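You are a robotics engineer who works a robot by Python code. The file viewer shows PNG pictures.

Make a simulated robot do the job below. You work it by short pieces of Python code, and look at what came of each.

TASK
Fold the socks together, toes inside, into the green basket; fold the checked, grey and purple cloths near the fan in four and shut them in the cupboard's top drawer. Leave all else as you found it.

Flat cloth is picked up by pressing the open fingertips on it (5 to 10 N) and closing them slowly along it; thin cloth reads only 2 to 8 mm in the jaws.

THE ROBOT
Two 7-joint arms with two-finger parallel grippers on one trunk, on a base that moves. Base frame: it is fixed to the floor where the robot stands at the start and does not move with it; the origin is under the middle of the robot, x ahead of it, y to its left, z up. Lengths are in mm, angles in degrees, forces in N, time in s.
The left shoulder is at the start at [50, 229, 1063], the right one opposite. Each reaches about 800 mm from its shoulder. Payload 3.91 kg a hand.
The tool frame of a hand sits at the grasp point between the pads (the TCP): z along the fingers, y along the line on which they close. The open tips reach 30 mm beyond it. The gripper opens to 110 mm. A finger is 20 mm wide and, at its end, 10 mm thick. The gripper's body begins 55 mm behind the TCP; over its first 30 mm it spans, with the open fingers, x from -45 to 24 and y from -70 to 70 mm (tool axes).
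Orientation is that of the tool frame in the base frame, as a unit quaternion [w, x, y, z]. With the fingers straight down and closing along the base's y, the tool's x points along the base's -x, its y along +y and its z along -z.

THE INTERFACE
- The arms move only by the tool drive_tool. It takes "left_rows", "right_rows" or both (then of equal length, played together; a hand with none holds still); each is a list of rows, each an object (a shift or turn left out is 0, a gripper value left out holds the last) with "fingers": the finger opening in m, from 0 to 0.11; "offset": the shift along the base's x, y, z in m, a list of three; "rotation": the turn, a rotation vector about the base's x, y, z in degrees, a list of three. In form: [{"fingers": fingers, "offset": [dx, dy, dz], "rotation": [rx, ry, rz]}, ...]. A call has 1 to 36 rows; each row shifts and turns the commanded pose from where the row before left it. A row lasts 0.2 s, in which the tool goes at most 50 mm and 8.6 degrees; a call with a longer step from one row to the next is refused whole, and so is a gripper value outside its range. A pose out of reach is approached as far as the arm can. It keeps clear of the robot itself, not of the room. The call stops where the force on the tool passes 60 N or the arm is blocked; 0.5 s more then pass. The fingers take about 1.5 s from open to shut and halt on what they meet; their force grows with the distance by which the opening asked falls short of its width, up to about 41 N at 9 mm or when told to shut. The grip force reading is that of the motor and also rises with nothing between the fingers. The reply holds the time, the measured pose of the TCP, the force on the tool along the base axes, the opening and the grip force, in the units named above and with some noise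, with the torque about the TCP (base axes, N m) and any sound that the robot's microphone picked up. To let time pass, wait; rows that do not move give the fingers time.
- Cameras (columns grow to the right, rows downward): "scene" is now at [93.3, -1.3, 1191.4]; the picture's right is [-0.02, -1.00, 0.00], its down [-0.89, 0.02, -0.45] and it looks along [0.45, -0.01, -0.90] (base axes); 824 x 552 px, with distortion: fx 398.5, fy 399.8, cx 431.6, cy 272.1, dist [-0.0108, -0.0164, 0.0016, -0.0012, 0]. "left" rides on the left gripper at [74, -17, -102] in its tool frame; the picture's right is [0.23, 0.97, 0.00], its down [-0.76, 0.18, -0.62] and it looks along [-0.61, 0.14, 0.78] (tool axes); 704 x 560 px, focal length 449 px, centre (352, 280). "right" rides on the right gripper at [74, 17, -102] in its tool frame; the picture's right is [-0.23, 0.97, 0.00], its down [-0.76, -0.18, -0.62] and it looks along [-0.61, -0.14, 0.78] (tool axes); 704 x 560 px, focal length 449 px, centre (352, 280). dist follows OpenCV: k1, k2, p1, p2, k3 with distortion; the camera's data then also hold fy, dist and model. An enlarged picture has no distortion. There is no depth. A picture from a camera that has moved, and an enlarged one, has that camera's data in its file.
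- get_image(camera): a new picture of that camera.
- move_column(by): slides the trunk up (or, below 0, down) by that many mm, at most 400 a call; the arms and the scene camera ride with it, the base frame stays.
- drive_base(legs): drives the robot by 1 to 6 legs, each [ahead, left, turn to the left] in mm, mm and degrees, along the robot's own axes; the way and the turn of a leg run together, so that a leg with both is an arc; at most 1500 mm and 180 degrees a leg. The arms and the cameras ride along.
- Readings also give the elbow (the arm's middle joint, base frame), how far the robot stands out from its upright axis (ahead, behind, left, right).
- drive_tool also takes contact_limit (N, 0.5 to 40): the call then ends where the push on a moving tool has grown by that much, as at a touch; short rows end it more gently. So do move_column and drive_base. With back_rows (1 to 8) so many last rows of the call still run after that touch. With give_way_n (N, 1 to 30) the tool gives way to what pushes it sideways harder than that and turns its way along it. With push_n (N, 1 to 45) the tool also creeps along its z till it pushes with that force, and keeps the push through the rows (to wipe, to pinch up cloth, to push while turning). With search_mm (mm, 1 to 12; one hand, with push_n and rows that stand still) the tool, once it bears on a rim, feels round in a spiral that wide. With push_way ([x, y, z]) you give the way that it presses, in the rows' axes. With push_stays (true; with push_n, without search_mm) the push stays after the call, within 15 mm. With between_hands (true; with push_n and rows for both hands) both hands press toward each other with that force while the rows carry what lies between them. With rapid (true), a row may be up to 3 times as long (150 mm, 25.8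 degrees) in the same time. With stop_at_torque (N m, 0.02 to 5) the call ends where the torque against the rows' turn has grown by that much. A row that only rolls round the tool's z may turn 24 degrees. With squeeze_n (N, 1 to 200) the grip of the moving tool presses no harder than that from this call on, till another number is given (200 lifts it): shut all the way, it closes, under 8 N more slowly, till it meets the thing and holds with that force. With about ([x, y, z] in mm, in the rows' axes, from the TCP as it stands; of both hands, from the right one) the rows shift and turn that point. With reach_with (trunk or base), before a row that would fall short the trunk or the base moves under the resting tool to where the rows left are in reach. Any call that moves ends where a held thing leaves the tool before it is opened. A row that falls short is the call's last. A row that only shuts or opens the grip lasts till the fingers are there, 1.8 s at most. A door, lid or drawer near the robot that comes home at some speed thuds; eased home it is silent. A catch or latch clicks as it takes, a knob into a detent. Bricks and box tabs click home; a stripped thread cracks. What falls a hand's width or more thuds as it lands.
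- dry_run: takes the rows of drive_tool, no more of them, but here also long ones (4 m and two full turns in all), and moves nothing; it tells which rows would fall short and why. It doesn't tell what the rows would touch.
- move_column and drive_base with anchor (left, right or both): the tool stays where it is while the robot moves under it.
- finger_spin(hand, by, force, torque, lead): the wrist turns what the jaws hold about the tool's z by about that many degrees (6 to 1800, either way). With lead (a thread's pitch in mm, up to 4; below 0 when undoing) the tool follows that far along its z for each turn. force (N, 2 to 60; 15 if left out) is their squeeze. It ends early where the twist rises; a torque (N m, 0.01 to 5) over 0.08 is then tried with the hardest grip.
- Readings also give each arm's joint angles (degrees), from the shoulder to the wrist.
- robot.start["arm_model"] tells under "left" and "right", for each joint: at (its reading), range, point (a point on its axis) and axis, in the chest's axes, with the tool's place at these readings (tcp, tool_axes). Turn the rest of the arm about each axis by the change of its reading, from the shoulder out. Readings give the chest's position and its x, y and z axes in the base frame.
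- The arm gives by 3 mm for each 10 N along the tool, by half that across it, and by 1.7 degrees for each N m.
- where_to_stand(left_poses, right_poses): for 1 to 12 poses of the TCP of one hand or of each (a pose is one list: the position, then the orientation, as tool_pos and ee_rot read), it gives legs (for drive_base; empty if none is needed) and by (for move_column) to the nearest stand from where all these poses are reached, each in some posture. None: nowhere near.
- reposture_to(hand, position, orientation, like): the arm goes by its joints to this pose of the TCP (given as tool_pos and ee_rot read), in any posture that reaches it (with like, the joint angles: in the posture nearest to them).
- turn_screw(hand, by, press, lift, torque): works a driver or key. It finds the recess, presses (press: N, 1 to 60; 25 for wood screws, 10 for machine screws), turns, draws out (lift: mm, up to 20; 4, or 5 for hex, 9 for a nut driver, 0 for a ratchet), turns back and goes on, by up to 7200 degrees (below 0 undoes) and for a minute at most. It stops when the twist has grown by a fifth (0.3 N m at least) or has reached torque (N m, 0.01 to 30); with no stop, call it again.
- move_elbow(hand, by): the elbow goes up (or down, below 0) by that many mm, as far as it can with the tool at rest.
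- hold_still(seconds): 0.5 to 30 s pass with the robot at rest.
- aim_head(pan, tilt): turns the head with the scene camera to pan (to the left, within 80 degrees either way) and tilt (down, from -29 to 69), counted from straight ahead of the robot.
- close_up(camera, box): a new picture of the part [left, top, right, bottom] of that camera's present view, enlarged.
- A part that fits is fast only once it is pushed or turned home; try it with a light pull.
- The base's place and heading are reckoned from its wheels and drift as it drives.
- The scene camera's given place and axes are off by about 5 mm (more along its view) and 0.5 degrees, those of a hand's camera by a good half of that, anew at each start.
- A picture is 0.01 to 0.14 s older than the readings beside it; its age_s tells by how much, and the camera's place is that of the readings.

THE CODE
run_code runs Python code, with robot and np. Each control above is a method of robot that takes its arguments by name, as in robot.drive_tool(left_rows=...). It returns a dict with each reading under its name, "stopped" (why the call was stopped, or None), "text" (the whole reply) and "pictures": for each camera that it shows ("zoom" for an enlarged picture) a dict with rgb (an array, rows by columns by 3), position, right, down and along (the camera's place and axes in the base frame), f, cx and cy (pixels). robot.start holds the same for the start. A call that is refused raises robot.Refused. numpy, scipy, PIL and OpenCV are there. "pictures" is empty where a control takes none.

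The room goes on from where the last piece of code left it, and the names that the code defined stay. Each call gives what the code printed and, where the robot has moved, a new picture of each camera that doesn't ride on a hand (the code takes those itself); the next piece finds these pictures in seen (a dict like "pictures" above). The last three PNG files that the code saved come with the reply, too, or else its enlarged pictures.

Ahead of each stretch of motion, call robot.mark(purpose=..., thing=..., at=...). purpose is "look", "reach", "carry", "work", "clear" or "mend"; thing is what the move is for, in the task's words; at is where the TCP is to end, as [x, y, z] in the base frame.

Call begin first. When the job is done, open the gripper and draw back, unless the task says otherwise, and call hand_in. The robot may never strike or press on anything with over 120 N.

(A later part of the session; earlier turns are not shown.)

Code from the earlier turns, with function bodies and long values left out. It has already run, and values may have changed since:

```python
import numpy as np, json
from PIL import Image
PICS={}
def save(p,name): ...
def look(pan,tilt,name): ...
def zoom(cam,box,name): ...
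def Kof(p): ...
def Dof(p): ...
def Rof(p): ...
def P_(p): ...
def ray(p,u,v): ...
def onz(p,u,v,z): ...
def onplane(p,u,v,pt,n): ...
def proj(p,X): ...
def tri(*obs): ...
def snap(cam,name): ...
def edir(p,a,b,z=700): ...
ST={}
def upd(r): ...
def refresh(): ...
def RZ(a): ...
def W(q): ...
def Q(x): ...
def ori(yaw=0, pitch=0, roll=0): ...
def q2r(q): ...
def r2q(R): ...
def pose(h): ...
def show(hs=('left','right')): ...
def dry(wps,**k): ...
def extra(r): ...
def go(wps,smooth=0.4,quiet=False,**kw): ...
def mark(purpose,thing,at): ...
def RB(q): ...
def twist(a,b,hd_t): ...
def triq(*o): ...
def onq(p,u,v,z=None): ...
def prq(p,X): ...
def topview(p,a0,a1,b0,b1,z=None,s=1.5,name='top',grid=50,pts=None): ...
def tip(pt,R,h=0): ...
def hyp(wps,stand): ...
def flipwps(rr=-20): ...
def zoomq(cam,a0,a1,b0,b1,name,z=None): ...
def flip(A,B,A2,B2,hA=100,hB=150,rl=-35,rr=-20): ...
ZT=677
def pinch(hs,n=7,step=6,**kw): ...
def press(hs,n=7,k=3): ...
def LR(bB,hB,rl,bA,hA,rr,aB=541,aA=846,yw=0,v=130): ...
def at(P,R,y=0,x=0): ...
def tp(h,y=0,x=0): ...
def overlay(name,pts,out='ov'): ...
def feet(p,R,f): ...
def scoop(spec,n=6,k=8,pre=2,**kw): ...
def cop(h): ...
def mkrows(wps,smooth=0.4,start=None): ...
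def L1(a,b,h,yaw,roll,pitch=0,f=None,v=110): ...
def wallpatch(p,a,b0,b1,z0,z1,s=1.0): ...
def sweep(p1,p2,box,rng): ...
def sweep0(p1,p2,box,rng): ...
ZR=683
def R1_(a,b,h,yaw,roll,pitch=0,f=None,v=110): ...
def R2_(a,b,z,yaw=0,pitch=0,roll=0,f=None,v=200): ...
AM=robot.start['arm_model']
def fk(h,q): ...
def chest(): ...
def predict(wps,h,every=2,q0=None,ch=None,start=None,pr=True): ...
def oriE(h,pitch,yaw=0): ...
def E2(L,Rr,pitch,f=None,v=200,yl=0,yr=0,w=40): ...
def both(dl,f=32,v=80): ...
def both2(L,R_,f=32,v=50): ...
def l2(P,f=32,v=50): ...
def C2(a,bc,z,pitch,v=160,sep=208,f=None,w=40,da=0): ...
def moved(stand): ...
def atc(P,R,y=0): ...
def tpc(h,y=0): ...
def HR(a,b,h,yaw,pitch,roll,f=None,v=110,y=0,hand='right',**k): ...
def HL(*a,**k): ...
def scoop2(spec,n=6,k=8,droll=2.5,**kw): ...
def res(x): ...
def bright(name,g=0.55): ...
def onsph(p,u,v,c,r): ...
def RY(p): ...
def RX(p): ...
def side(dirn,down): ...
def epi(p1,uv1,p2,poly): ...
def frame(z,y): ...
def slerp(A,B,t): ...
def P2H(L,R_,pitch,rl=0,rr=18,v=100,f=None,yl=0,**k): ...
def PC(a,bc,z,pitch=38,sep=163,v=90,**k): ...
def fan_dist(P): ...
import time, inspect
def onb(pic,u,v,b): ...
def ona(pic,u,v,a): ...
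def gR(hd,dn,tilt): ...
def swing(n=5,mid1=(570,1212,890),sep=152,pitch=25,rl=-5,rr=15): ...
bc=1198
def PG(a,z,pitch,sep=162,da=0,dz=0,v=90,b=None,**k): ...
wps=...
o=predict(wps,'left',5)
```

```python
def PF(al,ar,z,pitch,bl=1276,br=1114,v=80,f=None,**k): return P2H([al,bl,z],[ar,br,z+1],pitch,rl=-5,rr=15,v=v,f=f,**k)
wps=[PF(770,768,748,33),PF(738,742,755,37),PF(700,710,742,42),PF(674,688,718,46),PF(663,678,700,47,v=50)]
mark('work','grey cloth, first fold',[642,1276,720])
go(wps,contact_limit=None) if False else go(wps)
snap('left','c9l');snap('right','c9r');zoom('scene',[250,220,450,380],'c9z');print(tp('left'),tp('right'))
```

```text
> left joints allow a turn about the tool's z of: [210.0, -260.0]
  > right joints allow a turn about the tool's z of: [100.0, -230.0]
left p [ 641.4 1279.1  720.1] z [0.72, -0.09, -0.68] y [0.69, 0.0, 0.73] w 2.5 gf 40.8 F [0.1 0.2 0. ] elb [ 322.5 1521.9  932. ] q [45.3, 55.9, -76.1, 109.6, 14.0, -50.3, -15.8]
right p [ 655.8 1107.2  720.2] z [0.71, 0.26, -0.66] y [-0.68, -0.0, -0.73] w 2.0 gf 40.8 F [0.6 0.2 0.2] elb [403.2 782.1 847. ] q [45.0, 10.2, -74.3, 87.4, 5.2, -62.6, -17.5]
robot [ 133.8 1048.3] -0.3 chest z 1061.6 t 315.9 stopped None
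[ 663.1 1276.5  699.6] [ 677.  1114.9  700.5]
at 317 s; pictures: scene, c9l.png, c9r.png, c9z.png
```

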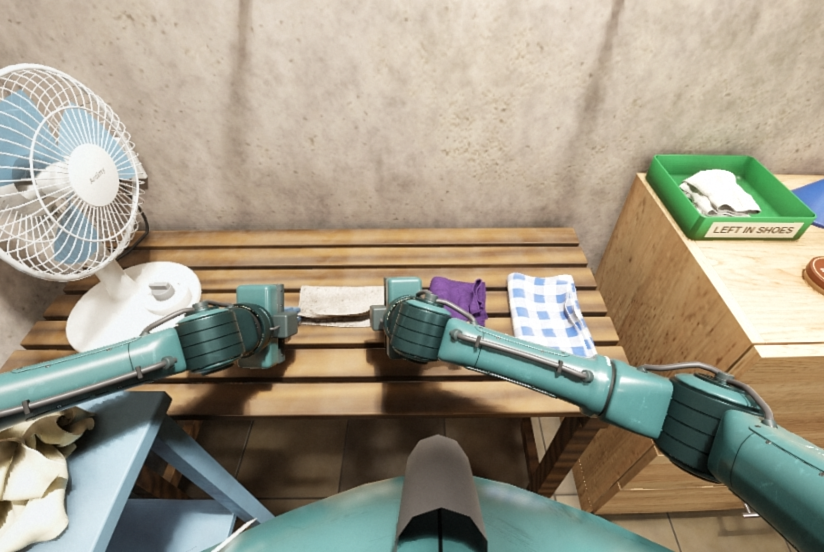

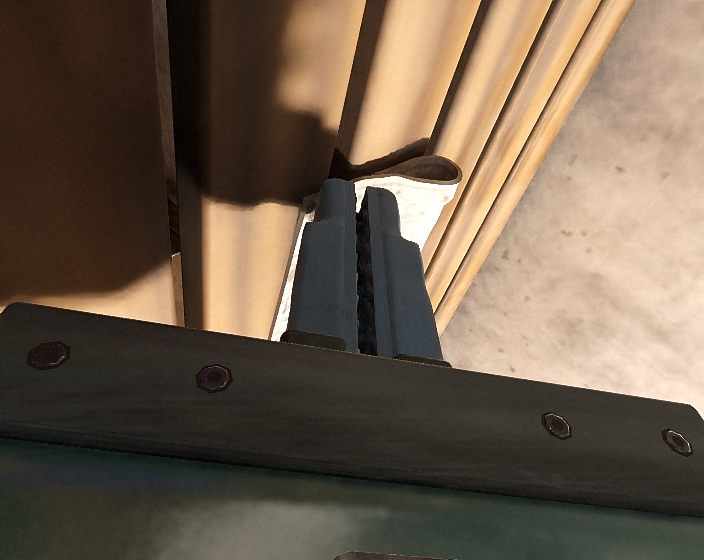

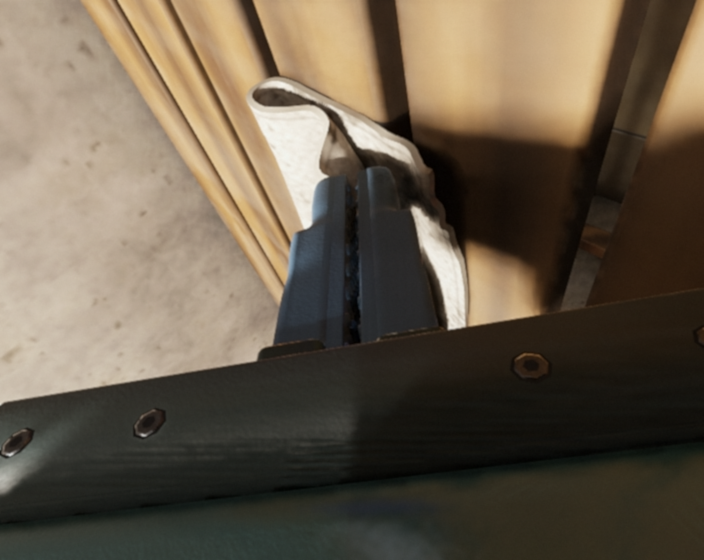

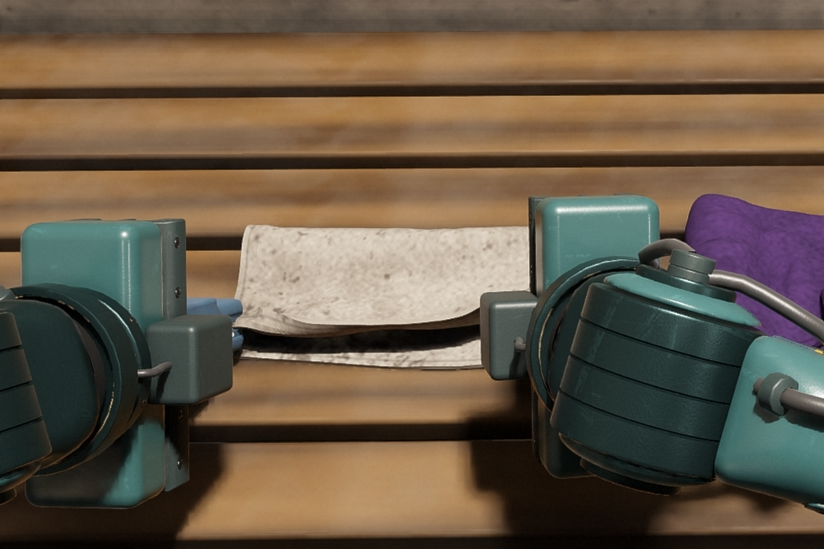

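```python
print('bottom R',onq('c9r',415,143,ZR+3).round(),'bottom L',onq('c9l',303,198,686).round(), 'fold L',onq('c9l',458,172,692).round(),'fold R',onq('c9r',252,92,692).round())
print('scene bottom',[onq('c9z',*uv,ZT+3).round() for uv in[(243,357),(430,367),(480,368)]])
print('scene top',[[onq('c9z',*uv,z).round() for z in(697,707)] for uv in[(240,326),(330,327),(430,324),(478,312)]])
print('fold',[onq('c9z',*uv,ZT+12).round() for uv in[(248,226),(520,228)]])
zoom('right',[230,60,470,300],'c9rz');zoom('left',[270,130,480,340],'c9lz')
```

```text
bottom R [ 658. 1090.  686.] bottom L [ 652. 1276.  686.] fold L [ 750. 1264.  692.] fold R [ 728. 1090.  692.]
scene bottom [array([ 657., 1266.,  680.]), array([ 651., 1174.,  680.]), array([ 650., 1149.,  680.])]
scene top [[array([ 663., 1265.,  697.]), array([ 655., 1260.,  707.])], [array([ 662., 1221.,  697.]), array([ 654., 1218.,  707.])], [array([ 664., 1173.,  697.]), array([ 656., 1171.,  707.])], [array([ 671., 1151.,  697.]), array([ 663., 1149.,  707.])]]
fold [array([ 737., 1279.,  689.]), array([ 735., 1136.,  689.])]
at 322 s; pictures: c9rz.png, c9lz.png
```

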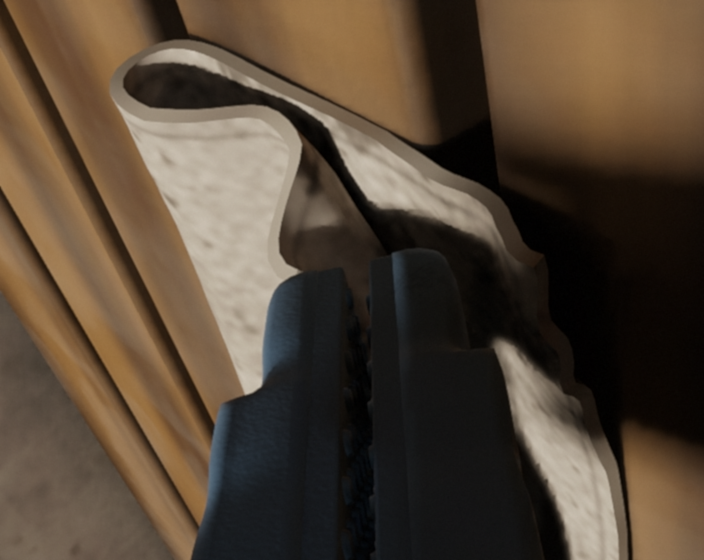

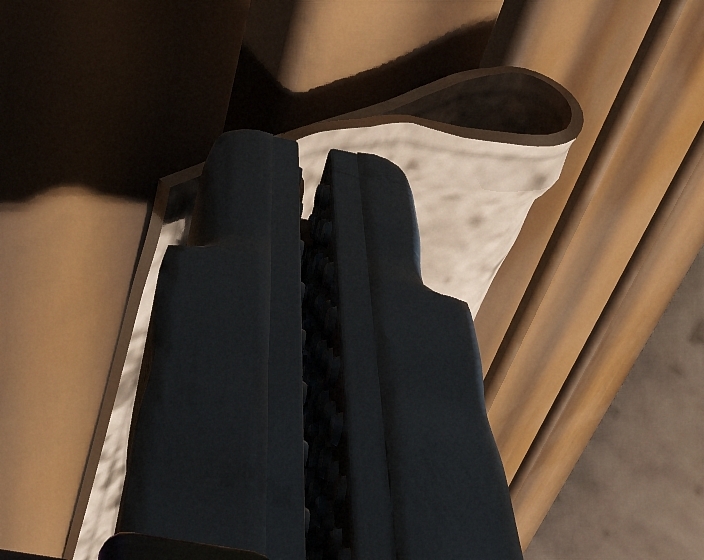

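```python
mark('clear','grey cloth, let go after the first fold',[600,1282,735])
go([PF(662,675,704,47,bl=1277,br=1112,f=16,T=0.8),PF(625,638,708,47,bl=1281,br=1110,v=60),PF(600,612,735,44,bl=1290,br=1110,v=90)])
zoomq('scene',620,790,1060,1320,'d0z');topview('d0z',620,790,1060,1320,ZT+4,3.2,'d0t',grid=20)
```

```text
> left joints allow a turn about the tool's z of: [190.0, -270.0]
  > right joints allow a turn about the tool's z of: [100.0, -240.0]
left p [ 579.2 1292.6  756.5] z [0.7, -0.09, -0.71] y [0.72, 0.0, 0.7] w 14.5 gf 0.0 F [-0.3  0.3 -0.2] elb [ 285.6 1553.2  962.9] q [43.6, 66.6, -74.6, 125.5, 16.7, -55.9, -14.4]
right p [ 592.4 1101.6  757.1] z [0.67, 0.26, -0.7] y [-0.72, -0.0, -0.69] w 14.5 gf 0.2 F [ 0.5 -0.2  0.1] elb [393.7 763.8 841.9] q [42.9, 13.5, -73.5, 104.3, 7.3, -76.5, -16.9]
robot [ 133.8 1048.3] -0.3 chest z 1061.6 t 324.9 stopped None
at 325 s; pictures: scene, d0z.png, d0t.png
```

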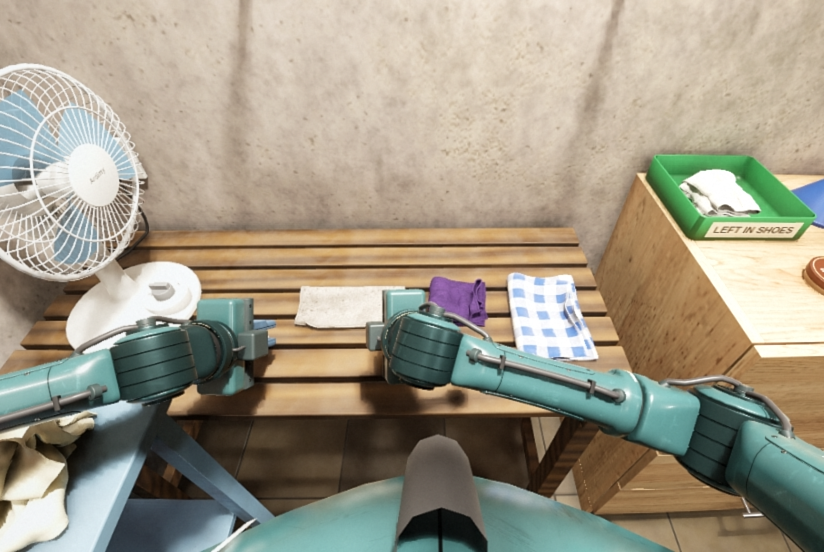

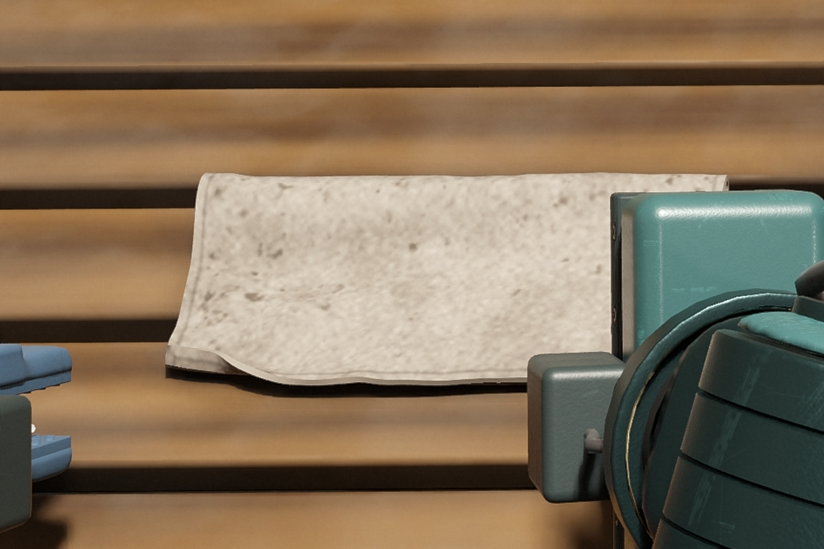

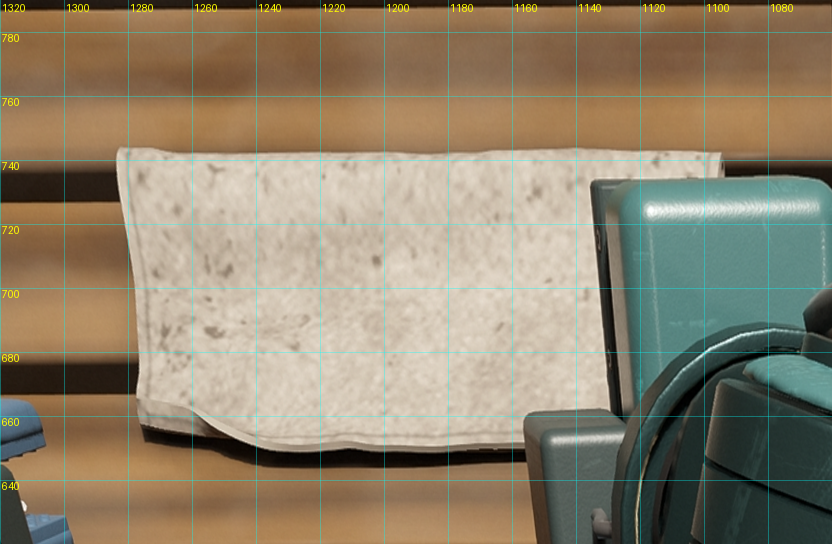

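```python
print([k for k in PICS.keys()])
for n in['n0','n1']:
    Image.fromarray(PICS[n]['rgb']).save('v_'+n+'.png'); print(n,Q(PICS[n]['position']),Q(PICS[n]['along']))
zoom('scene',[560,330,824,552],'d1z')
print(robot.start['text'][:3000])
```

```text
['s0', 's1', 'a45', 'a80', 'z1', 'z2', 'm75', 'l0', 'r0', 'b0', 'b75', 'c45', 'c45z1', 'c45z2', 'd0', 'dl', 'dr', 'dz1', 'dz2', 'dz3', 'dlz', 'dz4', 'drz', 'e0', 'el', 'er', 'ez', 'ez2', 'elz', 'fl', 'fr', 'gl', 'gr', 'hl', 'hr', 'il', 'ir', 'jl', 'jr', 'kz', 'jlz', 'wz', 'bz', 'kz2', 'k0', 'k0z', 'm0', 'm0z', 'jrz', 'mz', 'n0', 'nz', 'pl0', 'plz', 'n1', 'p0', 'pl1', 'q0', 'qz', 'qz2', 'c0', 'c0l', 'c0r', 'c0z', 'c0lz', 'c0rz', 'c1', 'c1z', 'c1lz', 'c1r', 'c2z', 'c2lz', 'c2rz', 'c3z', 'c3lz', 'c4z', 'c4lz', 'c4rz', 'c5z', 'c5lz', 'c5rz', 'c6', 'c7l', 'c7r', 'c7z', 'c7z2', 'c7rz', 'c7lz', 'c8l', 'c8r', 'c8z', 'c8z2', 'c8rz', 'c8lz', 'c9l', 'c9r', 'c9z', 'c9rz', 'c9lz', 'd0z']
n0 [ 182.   933.9 1214.5] [ 0.7 -0.  -0.7]
n1 [ 182.   934.  1214.4] [ 0.7 -0.  -0.7]
clock: 0.0
left_tool_pos: [346.0, 237.5, 504.0]
left_ee_rot: [0.002, 0.001, 1.0, 0.002]
left_contact_force: [0.0, 0.0, 0.0]
left_torque: [0.0, 0.0, 0.0]
left_gripper_width: 110.0
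left_grip_force: 0.1
left_joint angles: [-3.4, 5.9, -5.1, 86.3, 5.4, -82.2, 4.6]
left_elbow: [52.0, 259.1, 754.0]
right_tool_pos: [345.6, -87.1, 514.7]
right_ee_rot: [0.0, 0.004, 1.0, -0.002]
right_contact_force: [0.0, 0.0, 0.0]
right_torque: [0.0, 0.0, 0.0]
right_gripper_width: 110.0
right_grip_force: 0.0
right_joint angles: [14.2, 14.8, -50.9, 82.4, 20.4, -80.9, 46.5]
right_elbow: [136.9, -292.8, 770.9]
trunk travel left (down, up): [-283.0, 220.0]
robot x, y, heading: [2.1, 0.3, 0.0]
stands out: [390.0, 300.0, 310.0, 360.0]
chest position: [0.1, 0.0, 1062.8]
chest axes: [[1.0, 0.0, 0.0], [0.0, 1.0, 0.0], [0.0, 0.0, 1.0]]
head pan, tilt: [-1.2, 63.5]
at 325 s; pictures: v_n0.png, v_n1.png, d1z.png
```

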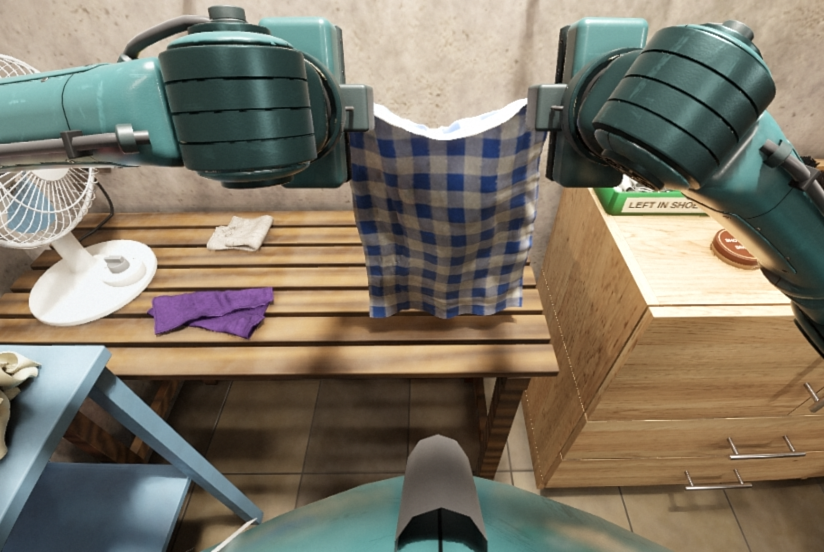

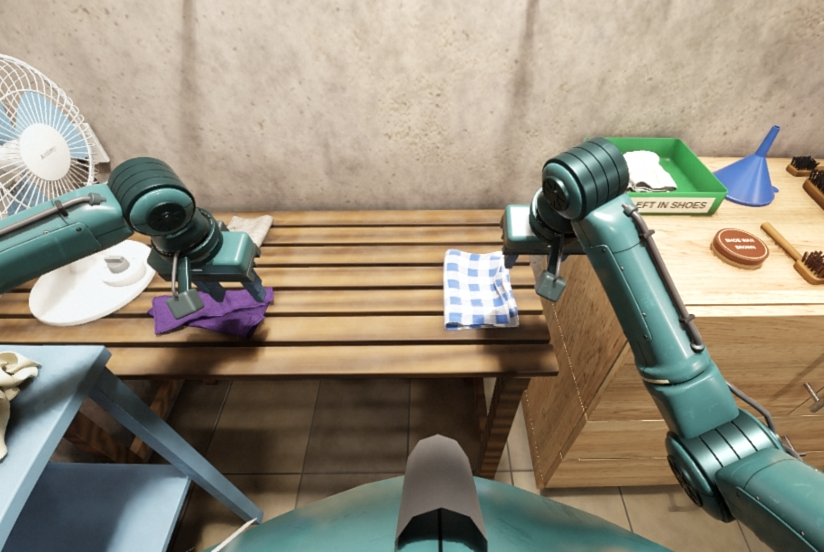

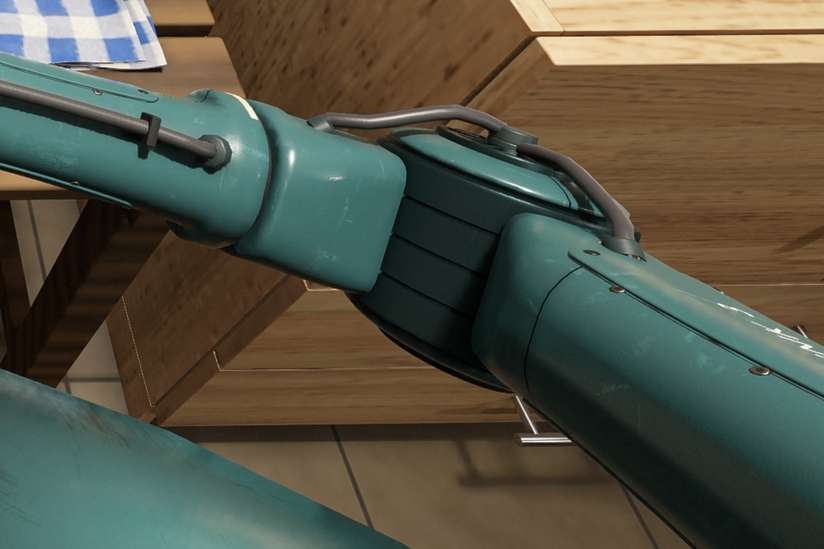

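```python
for af in(500,510):
    print('front a',af)
    for nm,uv in[('door TL',(655,317)),('door BL',(587,420)),('dr1 BL',(563,459)),('dr2 BL',(545,488)),('line1 R',(820,417)),('line2 R',(820,452)),('bottom R',(820,478)),('h1 foot L',(727,437)),('h1 foot R',(785,436)),('h2 foot L',(685,470)),('h2 foot R',(736,469))]:
        print('  ',nm,ona('n0',*uv,af).round())
print('h1 bar',[ona('n0',*uv,a).round() for a in(465,475) for uv in[(729,457),(806,454)]])
print('floor',onq('n0',545,488,0),onq('n0',541,491,0), 'top',onq('n0',655,317,815),onq('n0',648,306,815))
im=Image.fromarray(PICS['n0']['rgb']).crop((520,290,824,520)).resize((1216,920),Image.BICUBIC);im.save('crop.png')
Image.fromarray(PICS['s0']['rgb']).save('v_s0.png');Image.fromarray(PICS['s1']['rgb']).save('v_s1.png')
```

```text
front a 500
   door TL [500. 647. 815.]
   door BL [500. 653. 520.]
   dr1 BL [500. 652. 332.]
   dr2 BL [500. 651. 140.]
   line1 R [500. 204. 514.]
   line2 R [500.  73. 337.]
   bottom R [500. -61. 156.]
   h1 foot L [500. 348. 436.]
   h1 foot R [500. 222. 433.]
   h2 foot L [500. 350. 254.]
   h2 foot R [500. 225. 252.]
front a 510
   door TL [510. 638. 803.]
   door BL [510. 644. 498.]
   dr1 BL [510. 643. 305.]
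   dr2 BL [510. 643. 106.]
   line1 R [510. 181. 492.]
   line2 R [510.  46. 309.]
   bottom R [510. -92. 123.]
   h1 foot L [510. 329. 412.]
   h1 foot R [510. 200. 408.]
   h2 foot L [510. 331. 224.]
   h2 foot R [510. 203. 222.]
h1 bar [array([465., 356., 426.]), array([465., 194., 427.]), array([475., 336., 399.]), array([475., 168., 399.])]
floor [541.4 614.6   0. ] [533.7 627.3   0. ] top [500.1 647.1 815. ] [518.5 649.1 815. ]
at 325 s; pictures: crop.png, v_s0.png, v_s1.png
```

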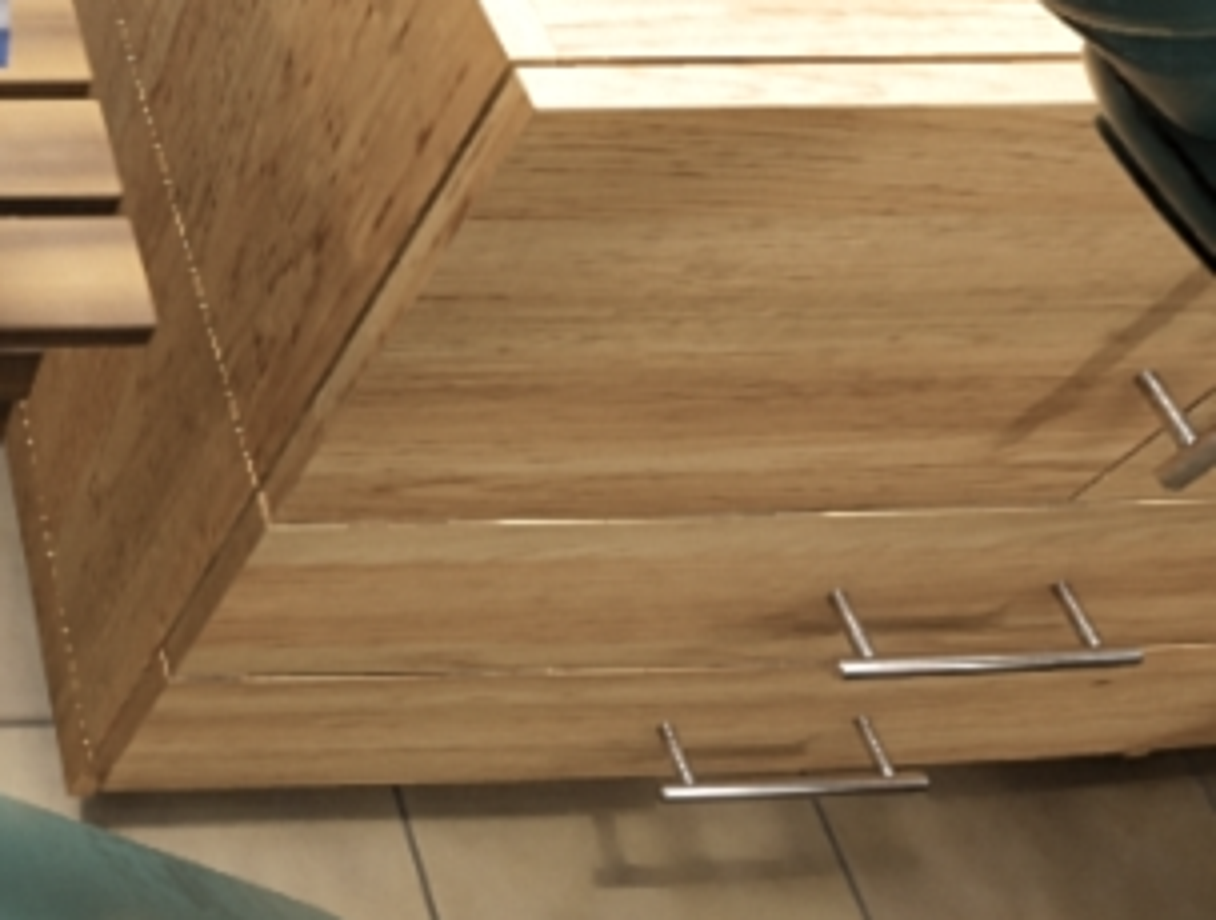

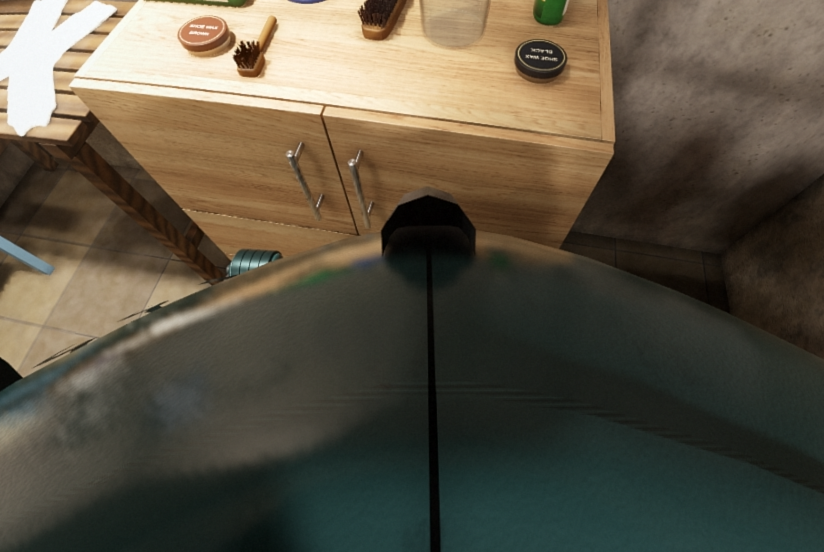

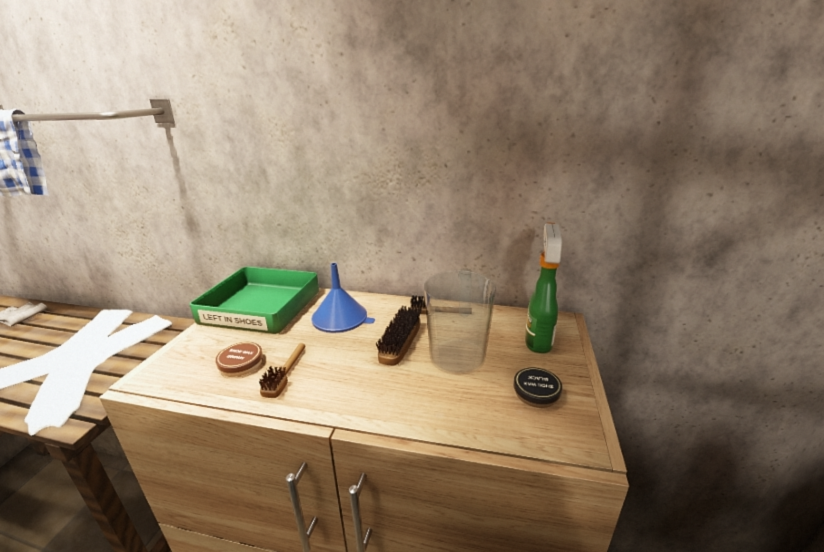

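```python
AL=RY(55)*RX(10)*ori(-90)
w1={**HR(640,1170,75,45,30,5,30,v=160),'left':(at([540,1310,830],AL),AL,None),'w':42}
w2={**HR(694,1258,32,0,22,-3,44,v=120),'left':(at([490,1315,905],AL),AL,None),'w':42}
dry([w1,w2]);predict([w1,w2],'left',4);predict([w1,w2],'right',3);
```

```text
dry 16 rows: left hand would fall short: row 8, 9, 10, 11, 12, 13, 14, 15, 16 (row 8: joint 4 at its end (1 is at the shoulder); short by 7.0 mm and 1.0 degrees; the last pose is in reach with the trunk moved by 200.0 mm; with reach_with the robot looks for a place from which the rows are in reach)
right hand would fall short: row 14, 15, 16 (row 14: joint 2 at its end (1 is at the shoulder); short by 15.0 mm and 6.0 degrees; no clear posture reaches the last pose from here; it does with the base 71.0 mm ahead and 71.0 to the left; with reach_with the robot looks for a place from which the rows are in reach)
l 0 tcp [ 577. 1293.  760.] elb [ 285. 1553.  964.] wr [ 444. 1308.  894.] q [ 43.  67. -74. 126.  16. -57. -14.] err 0
l 4 tcp [ 548. 1299.  801.] elb [ 276. 1559.  972.] wr [ 403. 1291.  924.] q [ 43.  69. -74. 137.   9. -71.  -9.] err 0
l 8 tcp [ 517. 1304.  846.] elb [ 321. 1553. 1027.] wr [ 385. 1271.  943.] q [  78.   67. -110.  143.    7.  -84.    6.] err 24
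l 12 tcp [ 483. 1308.  896.] elb [ 365. 1512. 1152.] wr [ 405. 1264.  988.] q [ 122.   52. -145.  143.   25.  -78.   23.] err 73
l 15 tcp [ 466. 1310.  922.] elb [ 344. 1511. 1187.] wr [ 415. 1263. 1033.] q [ 133.   51. -145.  143.   39.  -74.   18.] err 90
r 0 tcp [ 594. 1104.  758.] elb [394. 768. 841.] wr [ 469. 1055.  893.] q [ 43.  13. -73. 104.   8. -77. -16.] err 0
r 3 tcp [ 609. 1124.  768.] elb [396. 805. 838.] wr [ 507. 1072.  920.] q [ 42.   6. -63.  97.  17. -81.  -8.] err 0
r 6 tcp [ 625. 1147.  780.] elb [398. 844. 840.] wr [ 550. 1083.  942.] q [ 42.  -2. -53.  87.  24. -83.   1.] err 0
r 9 tcp [ 644. 1177.  781.] elb [401. 890. 854.] wr [ 581. 1112.  948.] q [ 44. -11. -47.  75.  23. -83.  15.] err 0
r 12 tcp [ 672. 1227.  760.] elb [431. 955. 937.] wr [ 598. 1205.  934.] q [ 62. -23. -66.  43.  30. -75.  46.] err 0
r 15 tcp [ 690. 1260.  746.] elb [442. 956. 963.] wr [ 595. 1213.  930.] q [ 69. -23. -82.  40.  45. -73.  65.] err 45
at 325 s; pictures: scene
```

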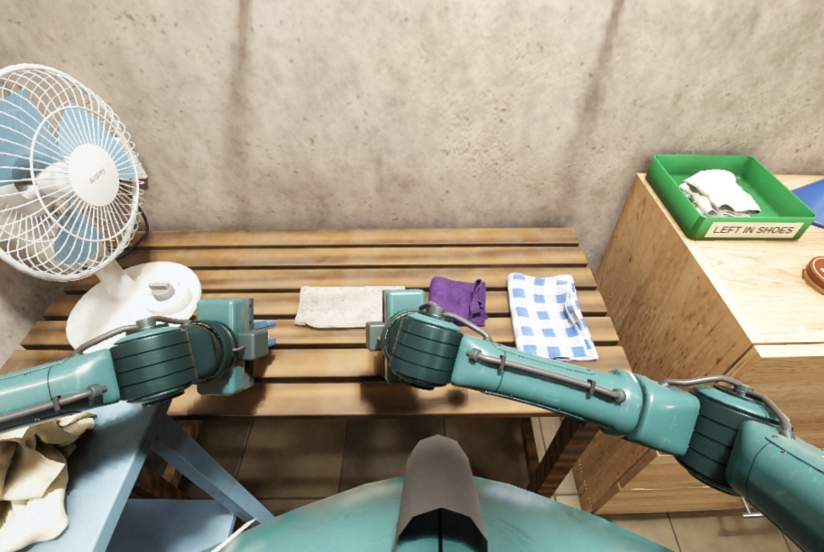

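```python
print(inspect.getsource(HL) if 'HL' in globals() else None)
w1={**HL(650,1275,55,-45,30,-3,30,v=160),**HR(620,990,70,45,30,8,5,v=160),'w':42}
w2={**HL(694,1258,32,0,22,-3,44,v=120),**HR(630,870,60,0,22,0,0,v=160),'w':42}
seq=[w1,w2,HL(694,1258,0,0,22,-3,44),HL(694,1232,0,0,22,-3,0),HL(694,1215,45,0,22,5),HL(694,1170,65,0,22,15),HL(694,1130,45,0,22,25),HL(694,1112,20,0,22,30),HL(694,1085,14,0,22,30),HL(694,1085,60,0,22,20)]
dry(seq);o=predict(seq,'left',4);predict([w1,w2],'right',3);print([round(float(fan_dist(x[1]))) for x in o[::4]])
```

```text
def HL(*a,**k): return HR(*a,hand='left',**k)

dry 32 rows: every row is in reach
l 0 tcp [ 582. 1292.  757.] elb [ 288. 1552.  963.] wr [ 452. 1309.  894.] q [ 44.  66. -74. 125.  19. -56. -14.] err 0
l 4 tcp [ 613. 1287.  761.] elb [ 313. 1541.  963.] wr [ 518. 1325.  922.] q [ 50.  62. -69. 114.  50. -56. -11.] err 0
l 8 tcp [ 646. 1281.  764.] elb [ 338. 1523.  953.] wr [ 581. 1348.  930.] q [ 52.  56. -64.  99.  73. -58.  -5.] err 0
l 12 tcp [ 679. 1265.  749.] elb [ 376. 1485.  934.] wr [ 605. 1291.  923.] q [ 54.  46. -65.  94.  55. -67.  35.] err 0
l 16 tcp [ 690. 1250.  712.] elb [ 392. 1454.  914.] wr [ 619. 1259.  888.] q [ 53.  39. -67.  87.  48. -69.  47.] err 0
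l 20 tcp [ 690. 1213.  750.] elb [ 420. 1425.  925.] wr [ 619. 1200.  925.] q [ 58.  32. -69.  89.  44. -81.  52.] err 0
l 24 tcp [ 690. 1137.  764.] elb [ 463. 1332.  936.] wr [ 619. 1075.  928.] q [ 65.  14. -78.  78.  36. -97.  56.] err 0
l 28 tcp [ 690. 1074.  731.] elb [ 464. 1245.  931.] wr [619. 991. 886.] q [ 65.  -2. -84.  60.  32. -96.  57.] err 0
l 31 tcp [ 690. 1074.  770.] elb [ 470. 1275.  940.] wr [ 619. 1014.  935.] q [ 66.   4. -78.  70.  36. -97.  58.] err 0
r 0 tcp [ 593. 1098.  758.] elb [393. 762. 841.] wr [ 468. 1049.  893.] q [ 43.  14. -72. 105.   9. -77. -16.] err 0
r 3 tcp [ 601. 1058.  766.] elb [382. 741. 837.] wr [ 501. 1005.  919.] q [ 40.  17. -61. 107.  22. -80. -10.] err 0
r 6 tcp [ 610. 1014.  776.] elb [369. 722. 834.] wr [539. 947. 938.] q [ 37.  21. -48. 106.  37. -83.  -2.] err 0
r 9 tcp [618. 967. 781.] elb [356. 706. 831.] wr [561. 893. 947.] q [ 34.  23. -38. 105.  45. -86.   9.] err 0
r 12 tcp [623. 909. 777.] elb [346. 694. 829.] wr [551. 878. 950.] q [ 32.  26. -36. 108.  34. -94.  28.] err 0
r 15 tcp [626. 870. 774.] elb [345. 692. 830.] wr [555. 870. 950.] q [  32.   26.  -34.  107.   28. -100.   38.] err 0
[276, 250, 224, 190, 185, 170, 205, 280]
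at 325 s; pictures: scene
```

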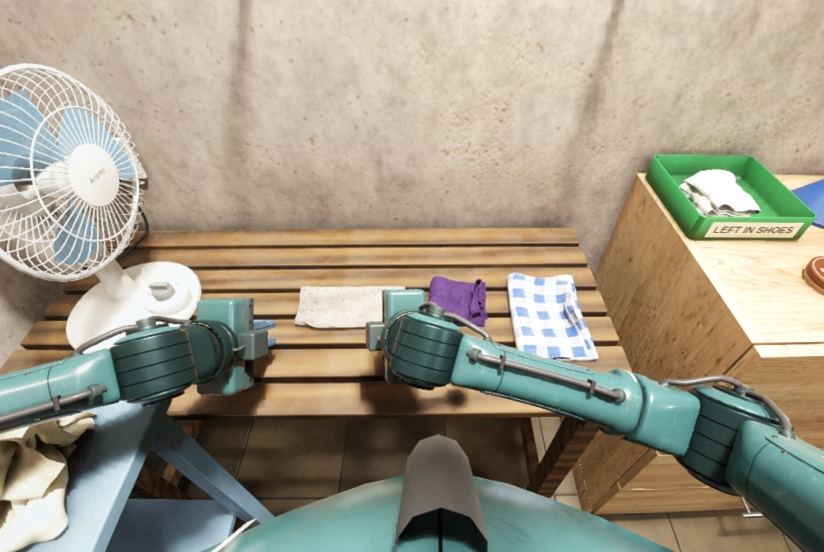

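```python
for uv in[(650,65),(600,55),(690,45),(505,33),(600,0)]:
    print(uv,[onb('c0r',*uv,b).round() for b in(1400,1450,1520,1600)])
print(Q(PICS['c0r']['position']))
```

```text
(650, 65) [array([ 392., 1400.,  844.]), array([ 371., 1450.,  848.]), array([ 343., 1520.,  854.]), array([ 310., 1600.,  861.])]
(600, 55) [array([ 434., 1400.,  826.]), array([ 418., 1450.,  828.]), array([ 396., 1520.,  832.]), array([ 370., 1600.,  836.])]
(690, 45) [array([ 360., 1400.,  835.]), array([ 336., 1450.,  838.]), array([ 303., 1520.,  842.]), array([ 265., 1600.,  848.])]
(505, 33) [array([ 516., 1400.,  789.]), array([ 508., 1450.,  787.]), array([ 497., 1520.,  785.]), array([ 485., 1600.,  783.])]
(600, 0) [array([ 434., 1400.,  781.]), array([ 418., 1450.,  779.]), array([ 396., 1520.,  776.]), array([ 370., 1600.,  772.])]
[593.6 904.9 802.5]
at 325 s; pictures: none, as the robot has not moved
```

```python
print(AM['left']['range'])
def swivel(h,dz,q=None):
    c,Rc=chest(); q=np.array(ST[h+'_joint angles'] if q is None else q,float); P0,R0,pts,ax=fk(h,q); z0=pts[3][2]
    for it in range(400):
        P,Rr,pts,ax=fk(h,q); 
        if abs(pts[3][2]-z0-dz)<1: break
        J=np.r_[np.cross(ax,P-pts).T/300,ax.T]; n=np.linalg.svd(J)[2][-1]
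        g=np.array([np.cross(ax[i],pts[3]-pts[i])[2] if i<3 else 0 for i in range(7)]); s=np.sign((g@n)*(z0+dz-pts[3][2]))
        e=np.r_[(P0-P)/300,(R0*Rr.inv()).as_rotvec()]
        q=q+s*n*0.4+np.degrees(np.linalg.pinv(J)@e)
    return q
q=swivel('left',70);print(q.round())
o=predict(seq,'left',4,q0=q);print([round(float(fan_dist(x[1]))) for x in o[::4]])
```

```text
[[-66.0, 170.0], [-23.0, 147.0], [-147.0, 147.0], [2.0, 144.0], [-164.0, 164.0], [-115.0, 115.0], [-172.0, 172.0]]
[  83.   65. -119.  125.   13.  -52.    5.]
l 0 tcp [ 582. 1292.  757.] elb [ 333. 1548. 1034.] wr [ 452. 1309.  894.] q [  83.   64. -119.  125.   15.  -51.    6.] err 0
l 4 tcp [ 613. 1287.  761.] elb [ 350. 1539. 1049.] wr [ 518. 1325.  922.] q [  88.   61. -116.  114.   51.  -42.    5.] err 0
l 8 tcp [ 646. 1281.  764.] elb [ 369. 1525. 1048.] wr [ 581. 1348.  930.] q [  88.   57. -112.   99.   87.  -38.   -0.] err 0
l 12 tcp [ 679. 1265.  749.] elb [ 412. 1486. 1045.] wr [ 605. 1291.  923.] q [  88.   46. -112.   94.   70.  -46.   48.] err 0
l 16 tcp [ 690. 1250.  712.] elb [ 436. 1454. 1025.] wr [ 619. 1259.  888.] q [  83.   39. -113.   87.   65.  -49.   63.] err 0
l 20 tcp [ 690. 1213.  750.] elb [ 457. 1423. 1046.] wr [ 619. 1200.  925.] q [  88.   32. -113.   89.   65.  -60.   68.] err 0
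l 24 tcp [ 690. 1137.  764.] elb [ 492. 1318. 1051.] wr [ 619. 1075.  928.] q [  90.   11. -115.   78.   66.  -77.   72.] err 0
l 28 tcp [ 690. 1074.  731.] elb [ 487. 1228. 1017.] wr [619. 991. 886.] q [  83.   -5. -117.   60.   66.  -82.   69.] err 0
l 31 tcp [ 690. 1074.  770.] elb [ 494. 1265. 1044.] wr [ 619. 1014.  935.] q [  88.    2. -112.   70.   68.  -79.   72.] err 0
[241, 228, 208, 170, 153, 156, 214, 290]
at 325 s; pictures: none, as the robot has not moved
```

```python
mark('reach','grey cloth, left edge for the second fold',[690,1258,742])
upd(robot.move_elbow(hand='left',by=40)); show(['left'])
go([w1,w2])
snap('left','d2l');overlay('d2l',feet(*HL(694,1258,3,0,22,-3,44)['left']),'ov')
zoomq('scene',620,790,1060,1320,'d2z');topview('d2z',620,790,1060,1320,ZT+4,3.2,'d2t',grid=20)
topview('d2l',630,760,1180,1320,688,5,'d2lt',grid=20)
```

```text
left p [ 579.7 1292.3  757.5] z [0.7, -0.09, -0.71] y [0.71, 0.0, 0.7] w 14.5 gf 0.1 F [ 0.2  0.1 -0.3] elb [ 310.9 1554.2 1002.1] q [66.5, 67.0, -100.5, 125.7, 14.8, -53.4, -3.5]
robot [ 133.8 1048.3] -0.3 chest z 1061.3 t 325.9 stopped None
  > left joints allow a turn about the tool's z of: [240.0, -190.0]
  > right joints allow a turn about the tool's z of: [140.0, -240.0]
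left p [ 689.1 1259.5  743.4] z [0.38, -0.05, -0.93] y [0.0, 1.0, -0.05] w 43.5 gf 0.0 F [0.2 0.1 0.2] elb [ 412.5 1476.1  995.1] q [74.2, 43.8, -93.3, 90.9, 61.3, -60.0, 55.9]
right p [625.9 869.3 774. ] z [0.37, -0.0, -0.93] y [0.01, 1.0, -0.0] w 0.0 gf 31.7 F [0.4 0.5 0. ] elb [346.5 689.9 830.9] q [32.5, 26.5, -34.9, 107.5, 28.2, -99.9, 39.2]
robot [ 133.8 1048.3] -0.3 chest z 1060.4 t 329.6 stopped None
at 330 s; pictures: scene, d2z.png, d2t.png, d2lt.png
```

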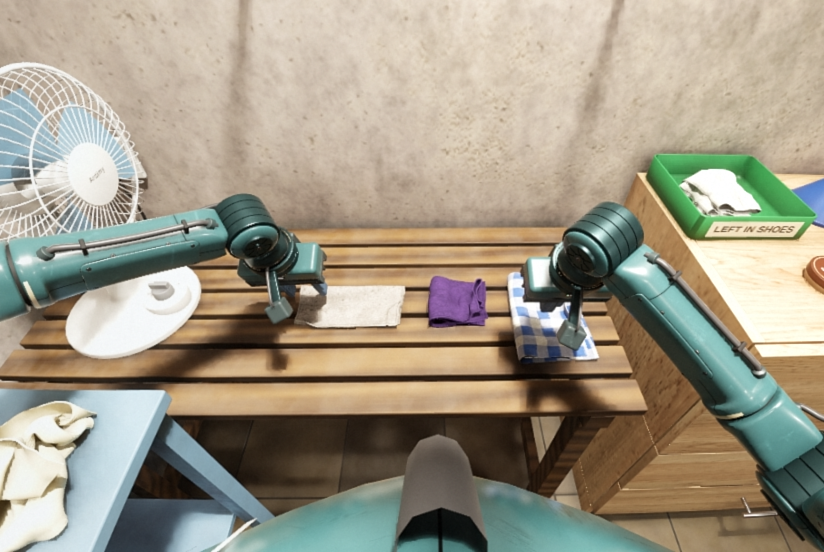

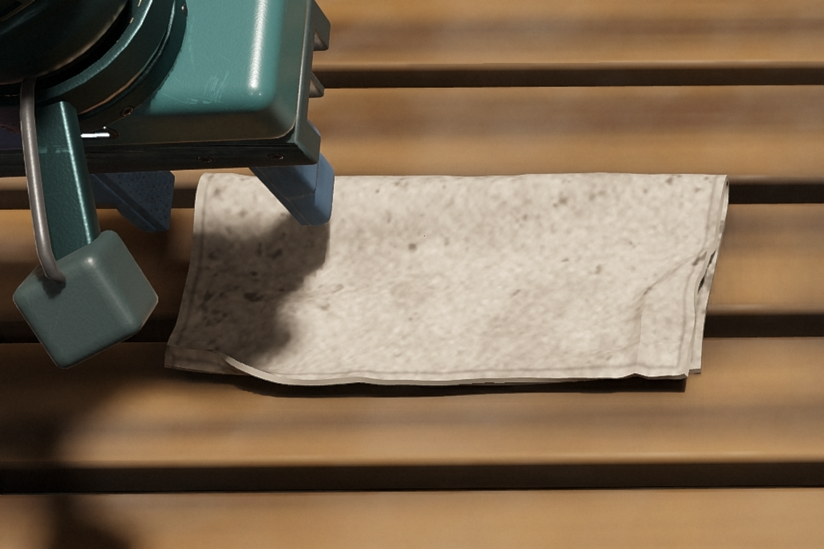

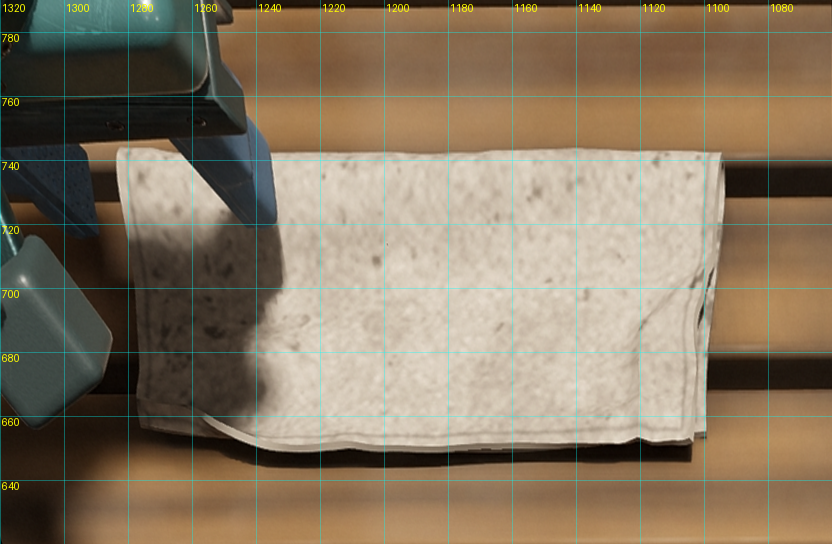

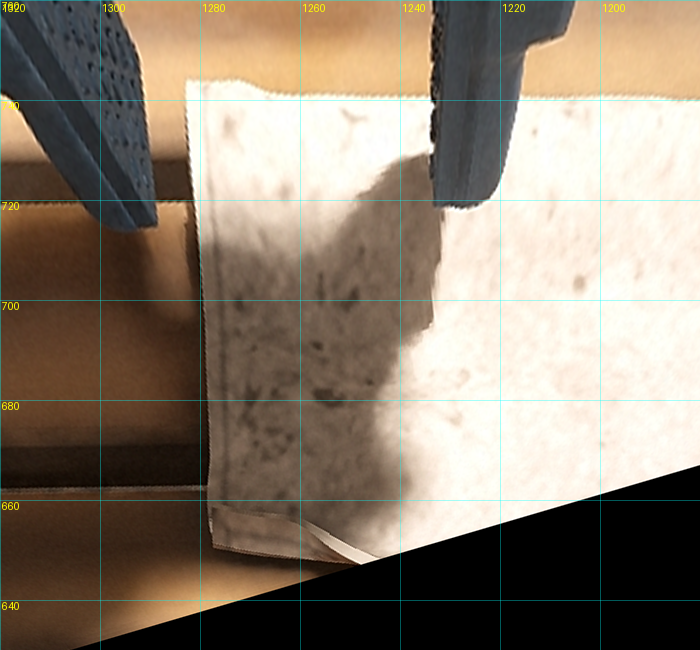

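```python
cam=Q(PICS['d2l']['position'])
for s in(1,-1):
    P=tp('left',s*43.5/2,9); print(P.round(1),(cam+(P-cam)*(688-cam[2])/(P[2]-cam[2])).round(1))
```

```text
[ 692.1 1279.5  711.1] [ 717.6 1287.1  688. ]
[ 692.  1236.1  713.4] [ 720.8 1233.4  688. ]
at 330 s; pictures: none, as the robot has not moved
```

```python
go([HL(687,1260.5,9,0,22,-3,44,v=60)],quiet=True)
press(['left'],6,4); print('tip',tpc('left',22),tpc('left',-22),'cop',cop('left'))
snap('left','d3l');topview('d3l',630,760,1180,1320,688,5,'d3lt',grid=20)
```

```text
> left joints allow a turn about the tool's z of: [240.0, -180.0]
  > left joints allow a turn about the tool's z of: [240.0, -180.0]
left p [ 683.8 1262.3  717.2] z [0.38, -0.05, -0.92] y [0.0, 1.0, -0.05] w 43.2 gf 0.1 F [-2.1  0.7  7.7] elb [ 409.8 1474.5  983. ] q [71.2, 43.5, -93.9, 89.7, 58.6, -57.4, 56.6]
robot [ 133.8 1048.3] -0.2 chest z 1060.6 t 331.6 stopped None
tip [ 687.9 1282.7  685.3] [ 687.8 1238.7  687.6] cop [ 8.  15.1 28.4]
at 332 s; pictures: scene, d3l.png, d3lt.png
```

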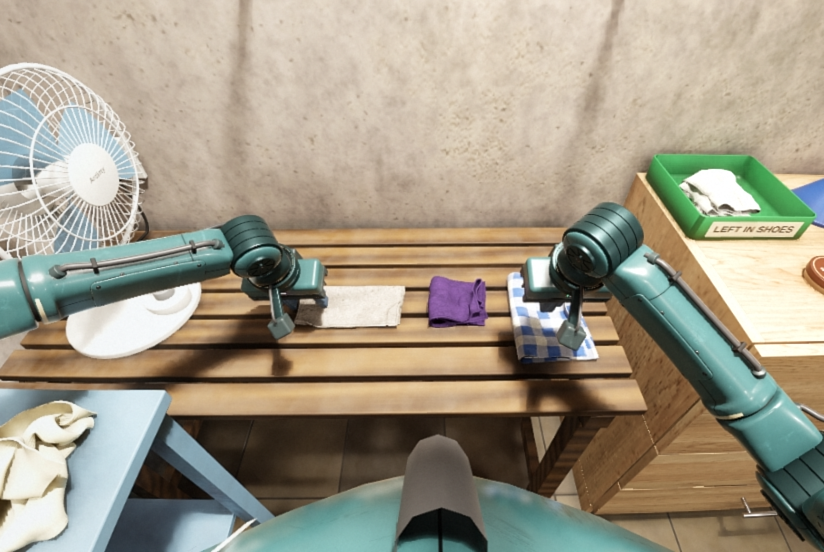

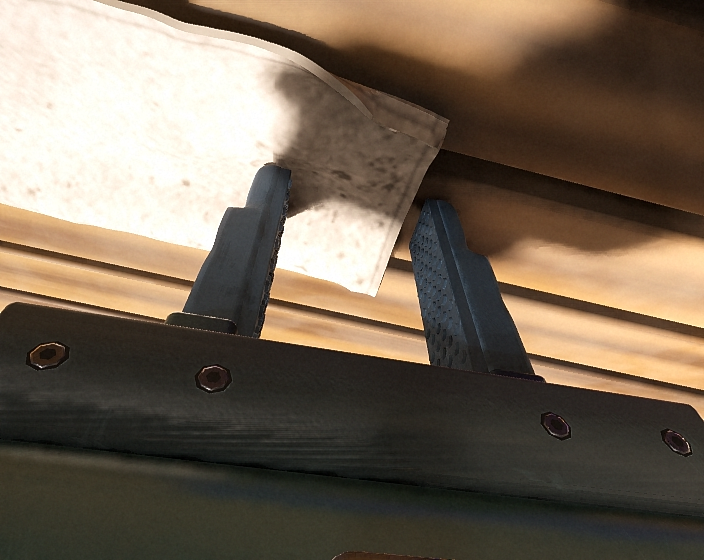

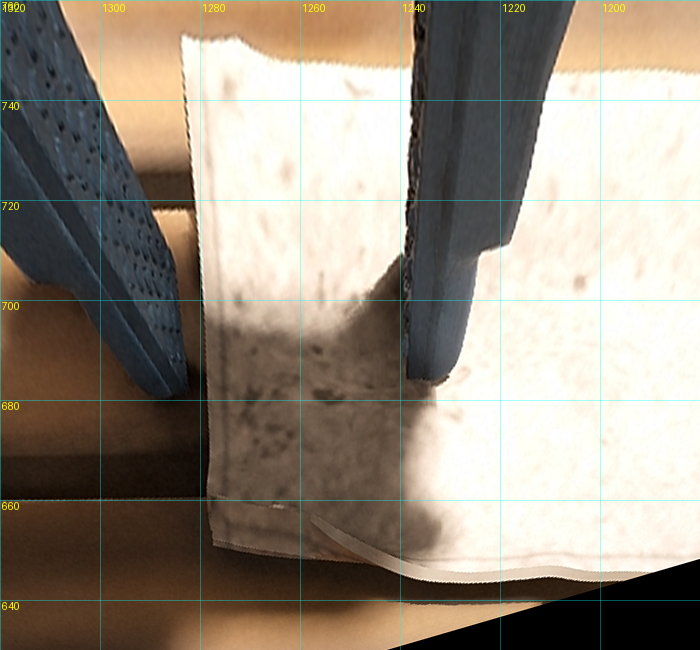

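```python
scoop2({'left':-1}); print('tip',tpc('left'))
zoom('left',[230,80,480,300],'d4lz');zoomq('scene',620,790,1060,1320,'d4z')
```

```text
> left joints allow a turn about the tool's z of: [250.0, -180.0]
left p [ 684.1 1242.4  717.2] z [0.38, -0.09, -0.92] y [0.0, 1.0, -0.09] w 7.8 gf 12.5 F [0.2 2.5 5.8] elb [ 414.  1468.2  977.8] q [70.5, 41.9, -92.8, 89.5, 59.0, -56.8, 57.9]
robot [ 133.8 1048.3] -0.3 chest z 1060.5 t 334.1 stopped None
tip [ 688.1 1239.5  686.5]
at 334 s; pictures: scene, d4lz.png, d4z.png
```

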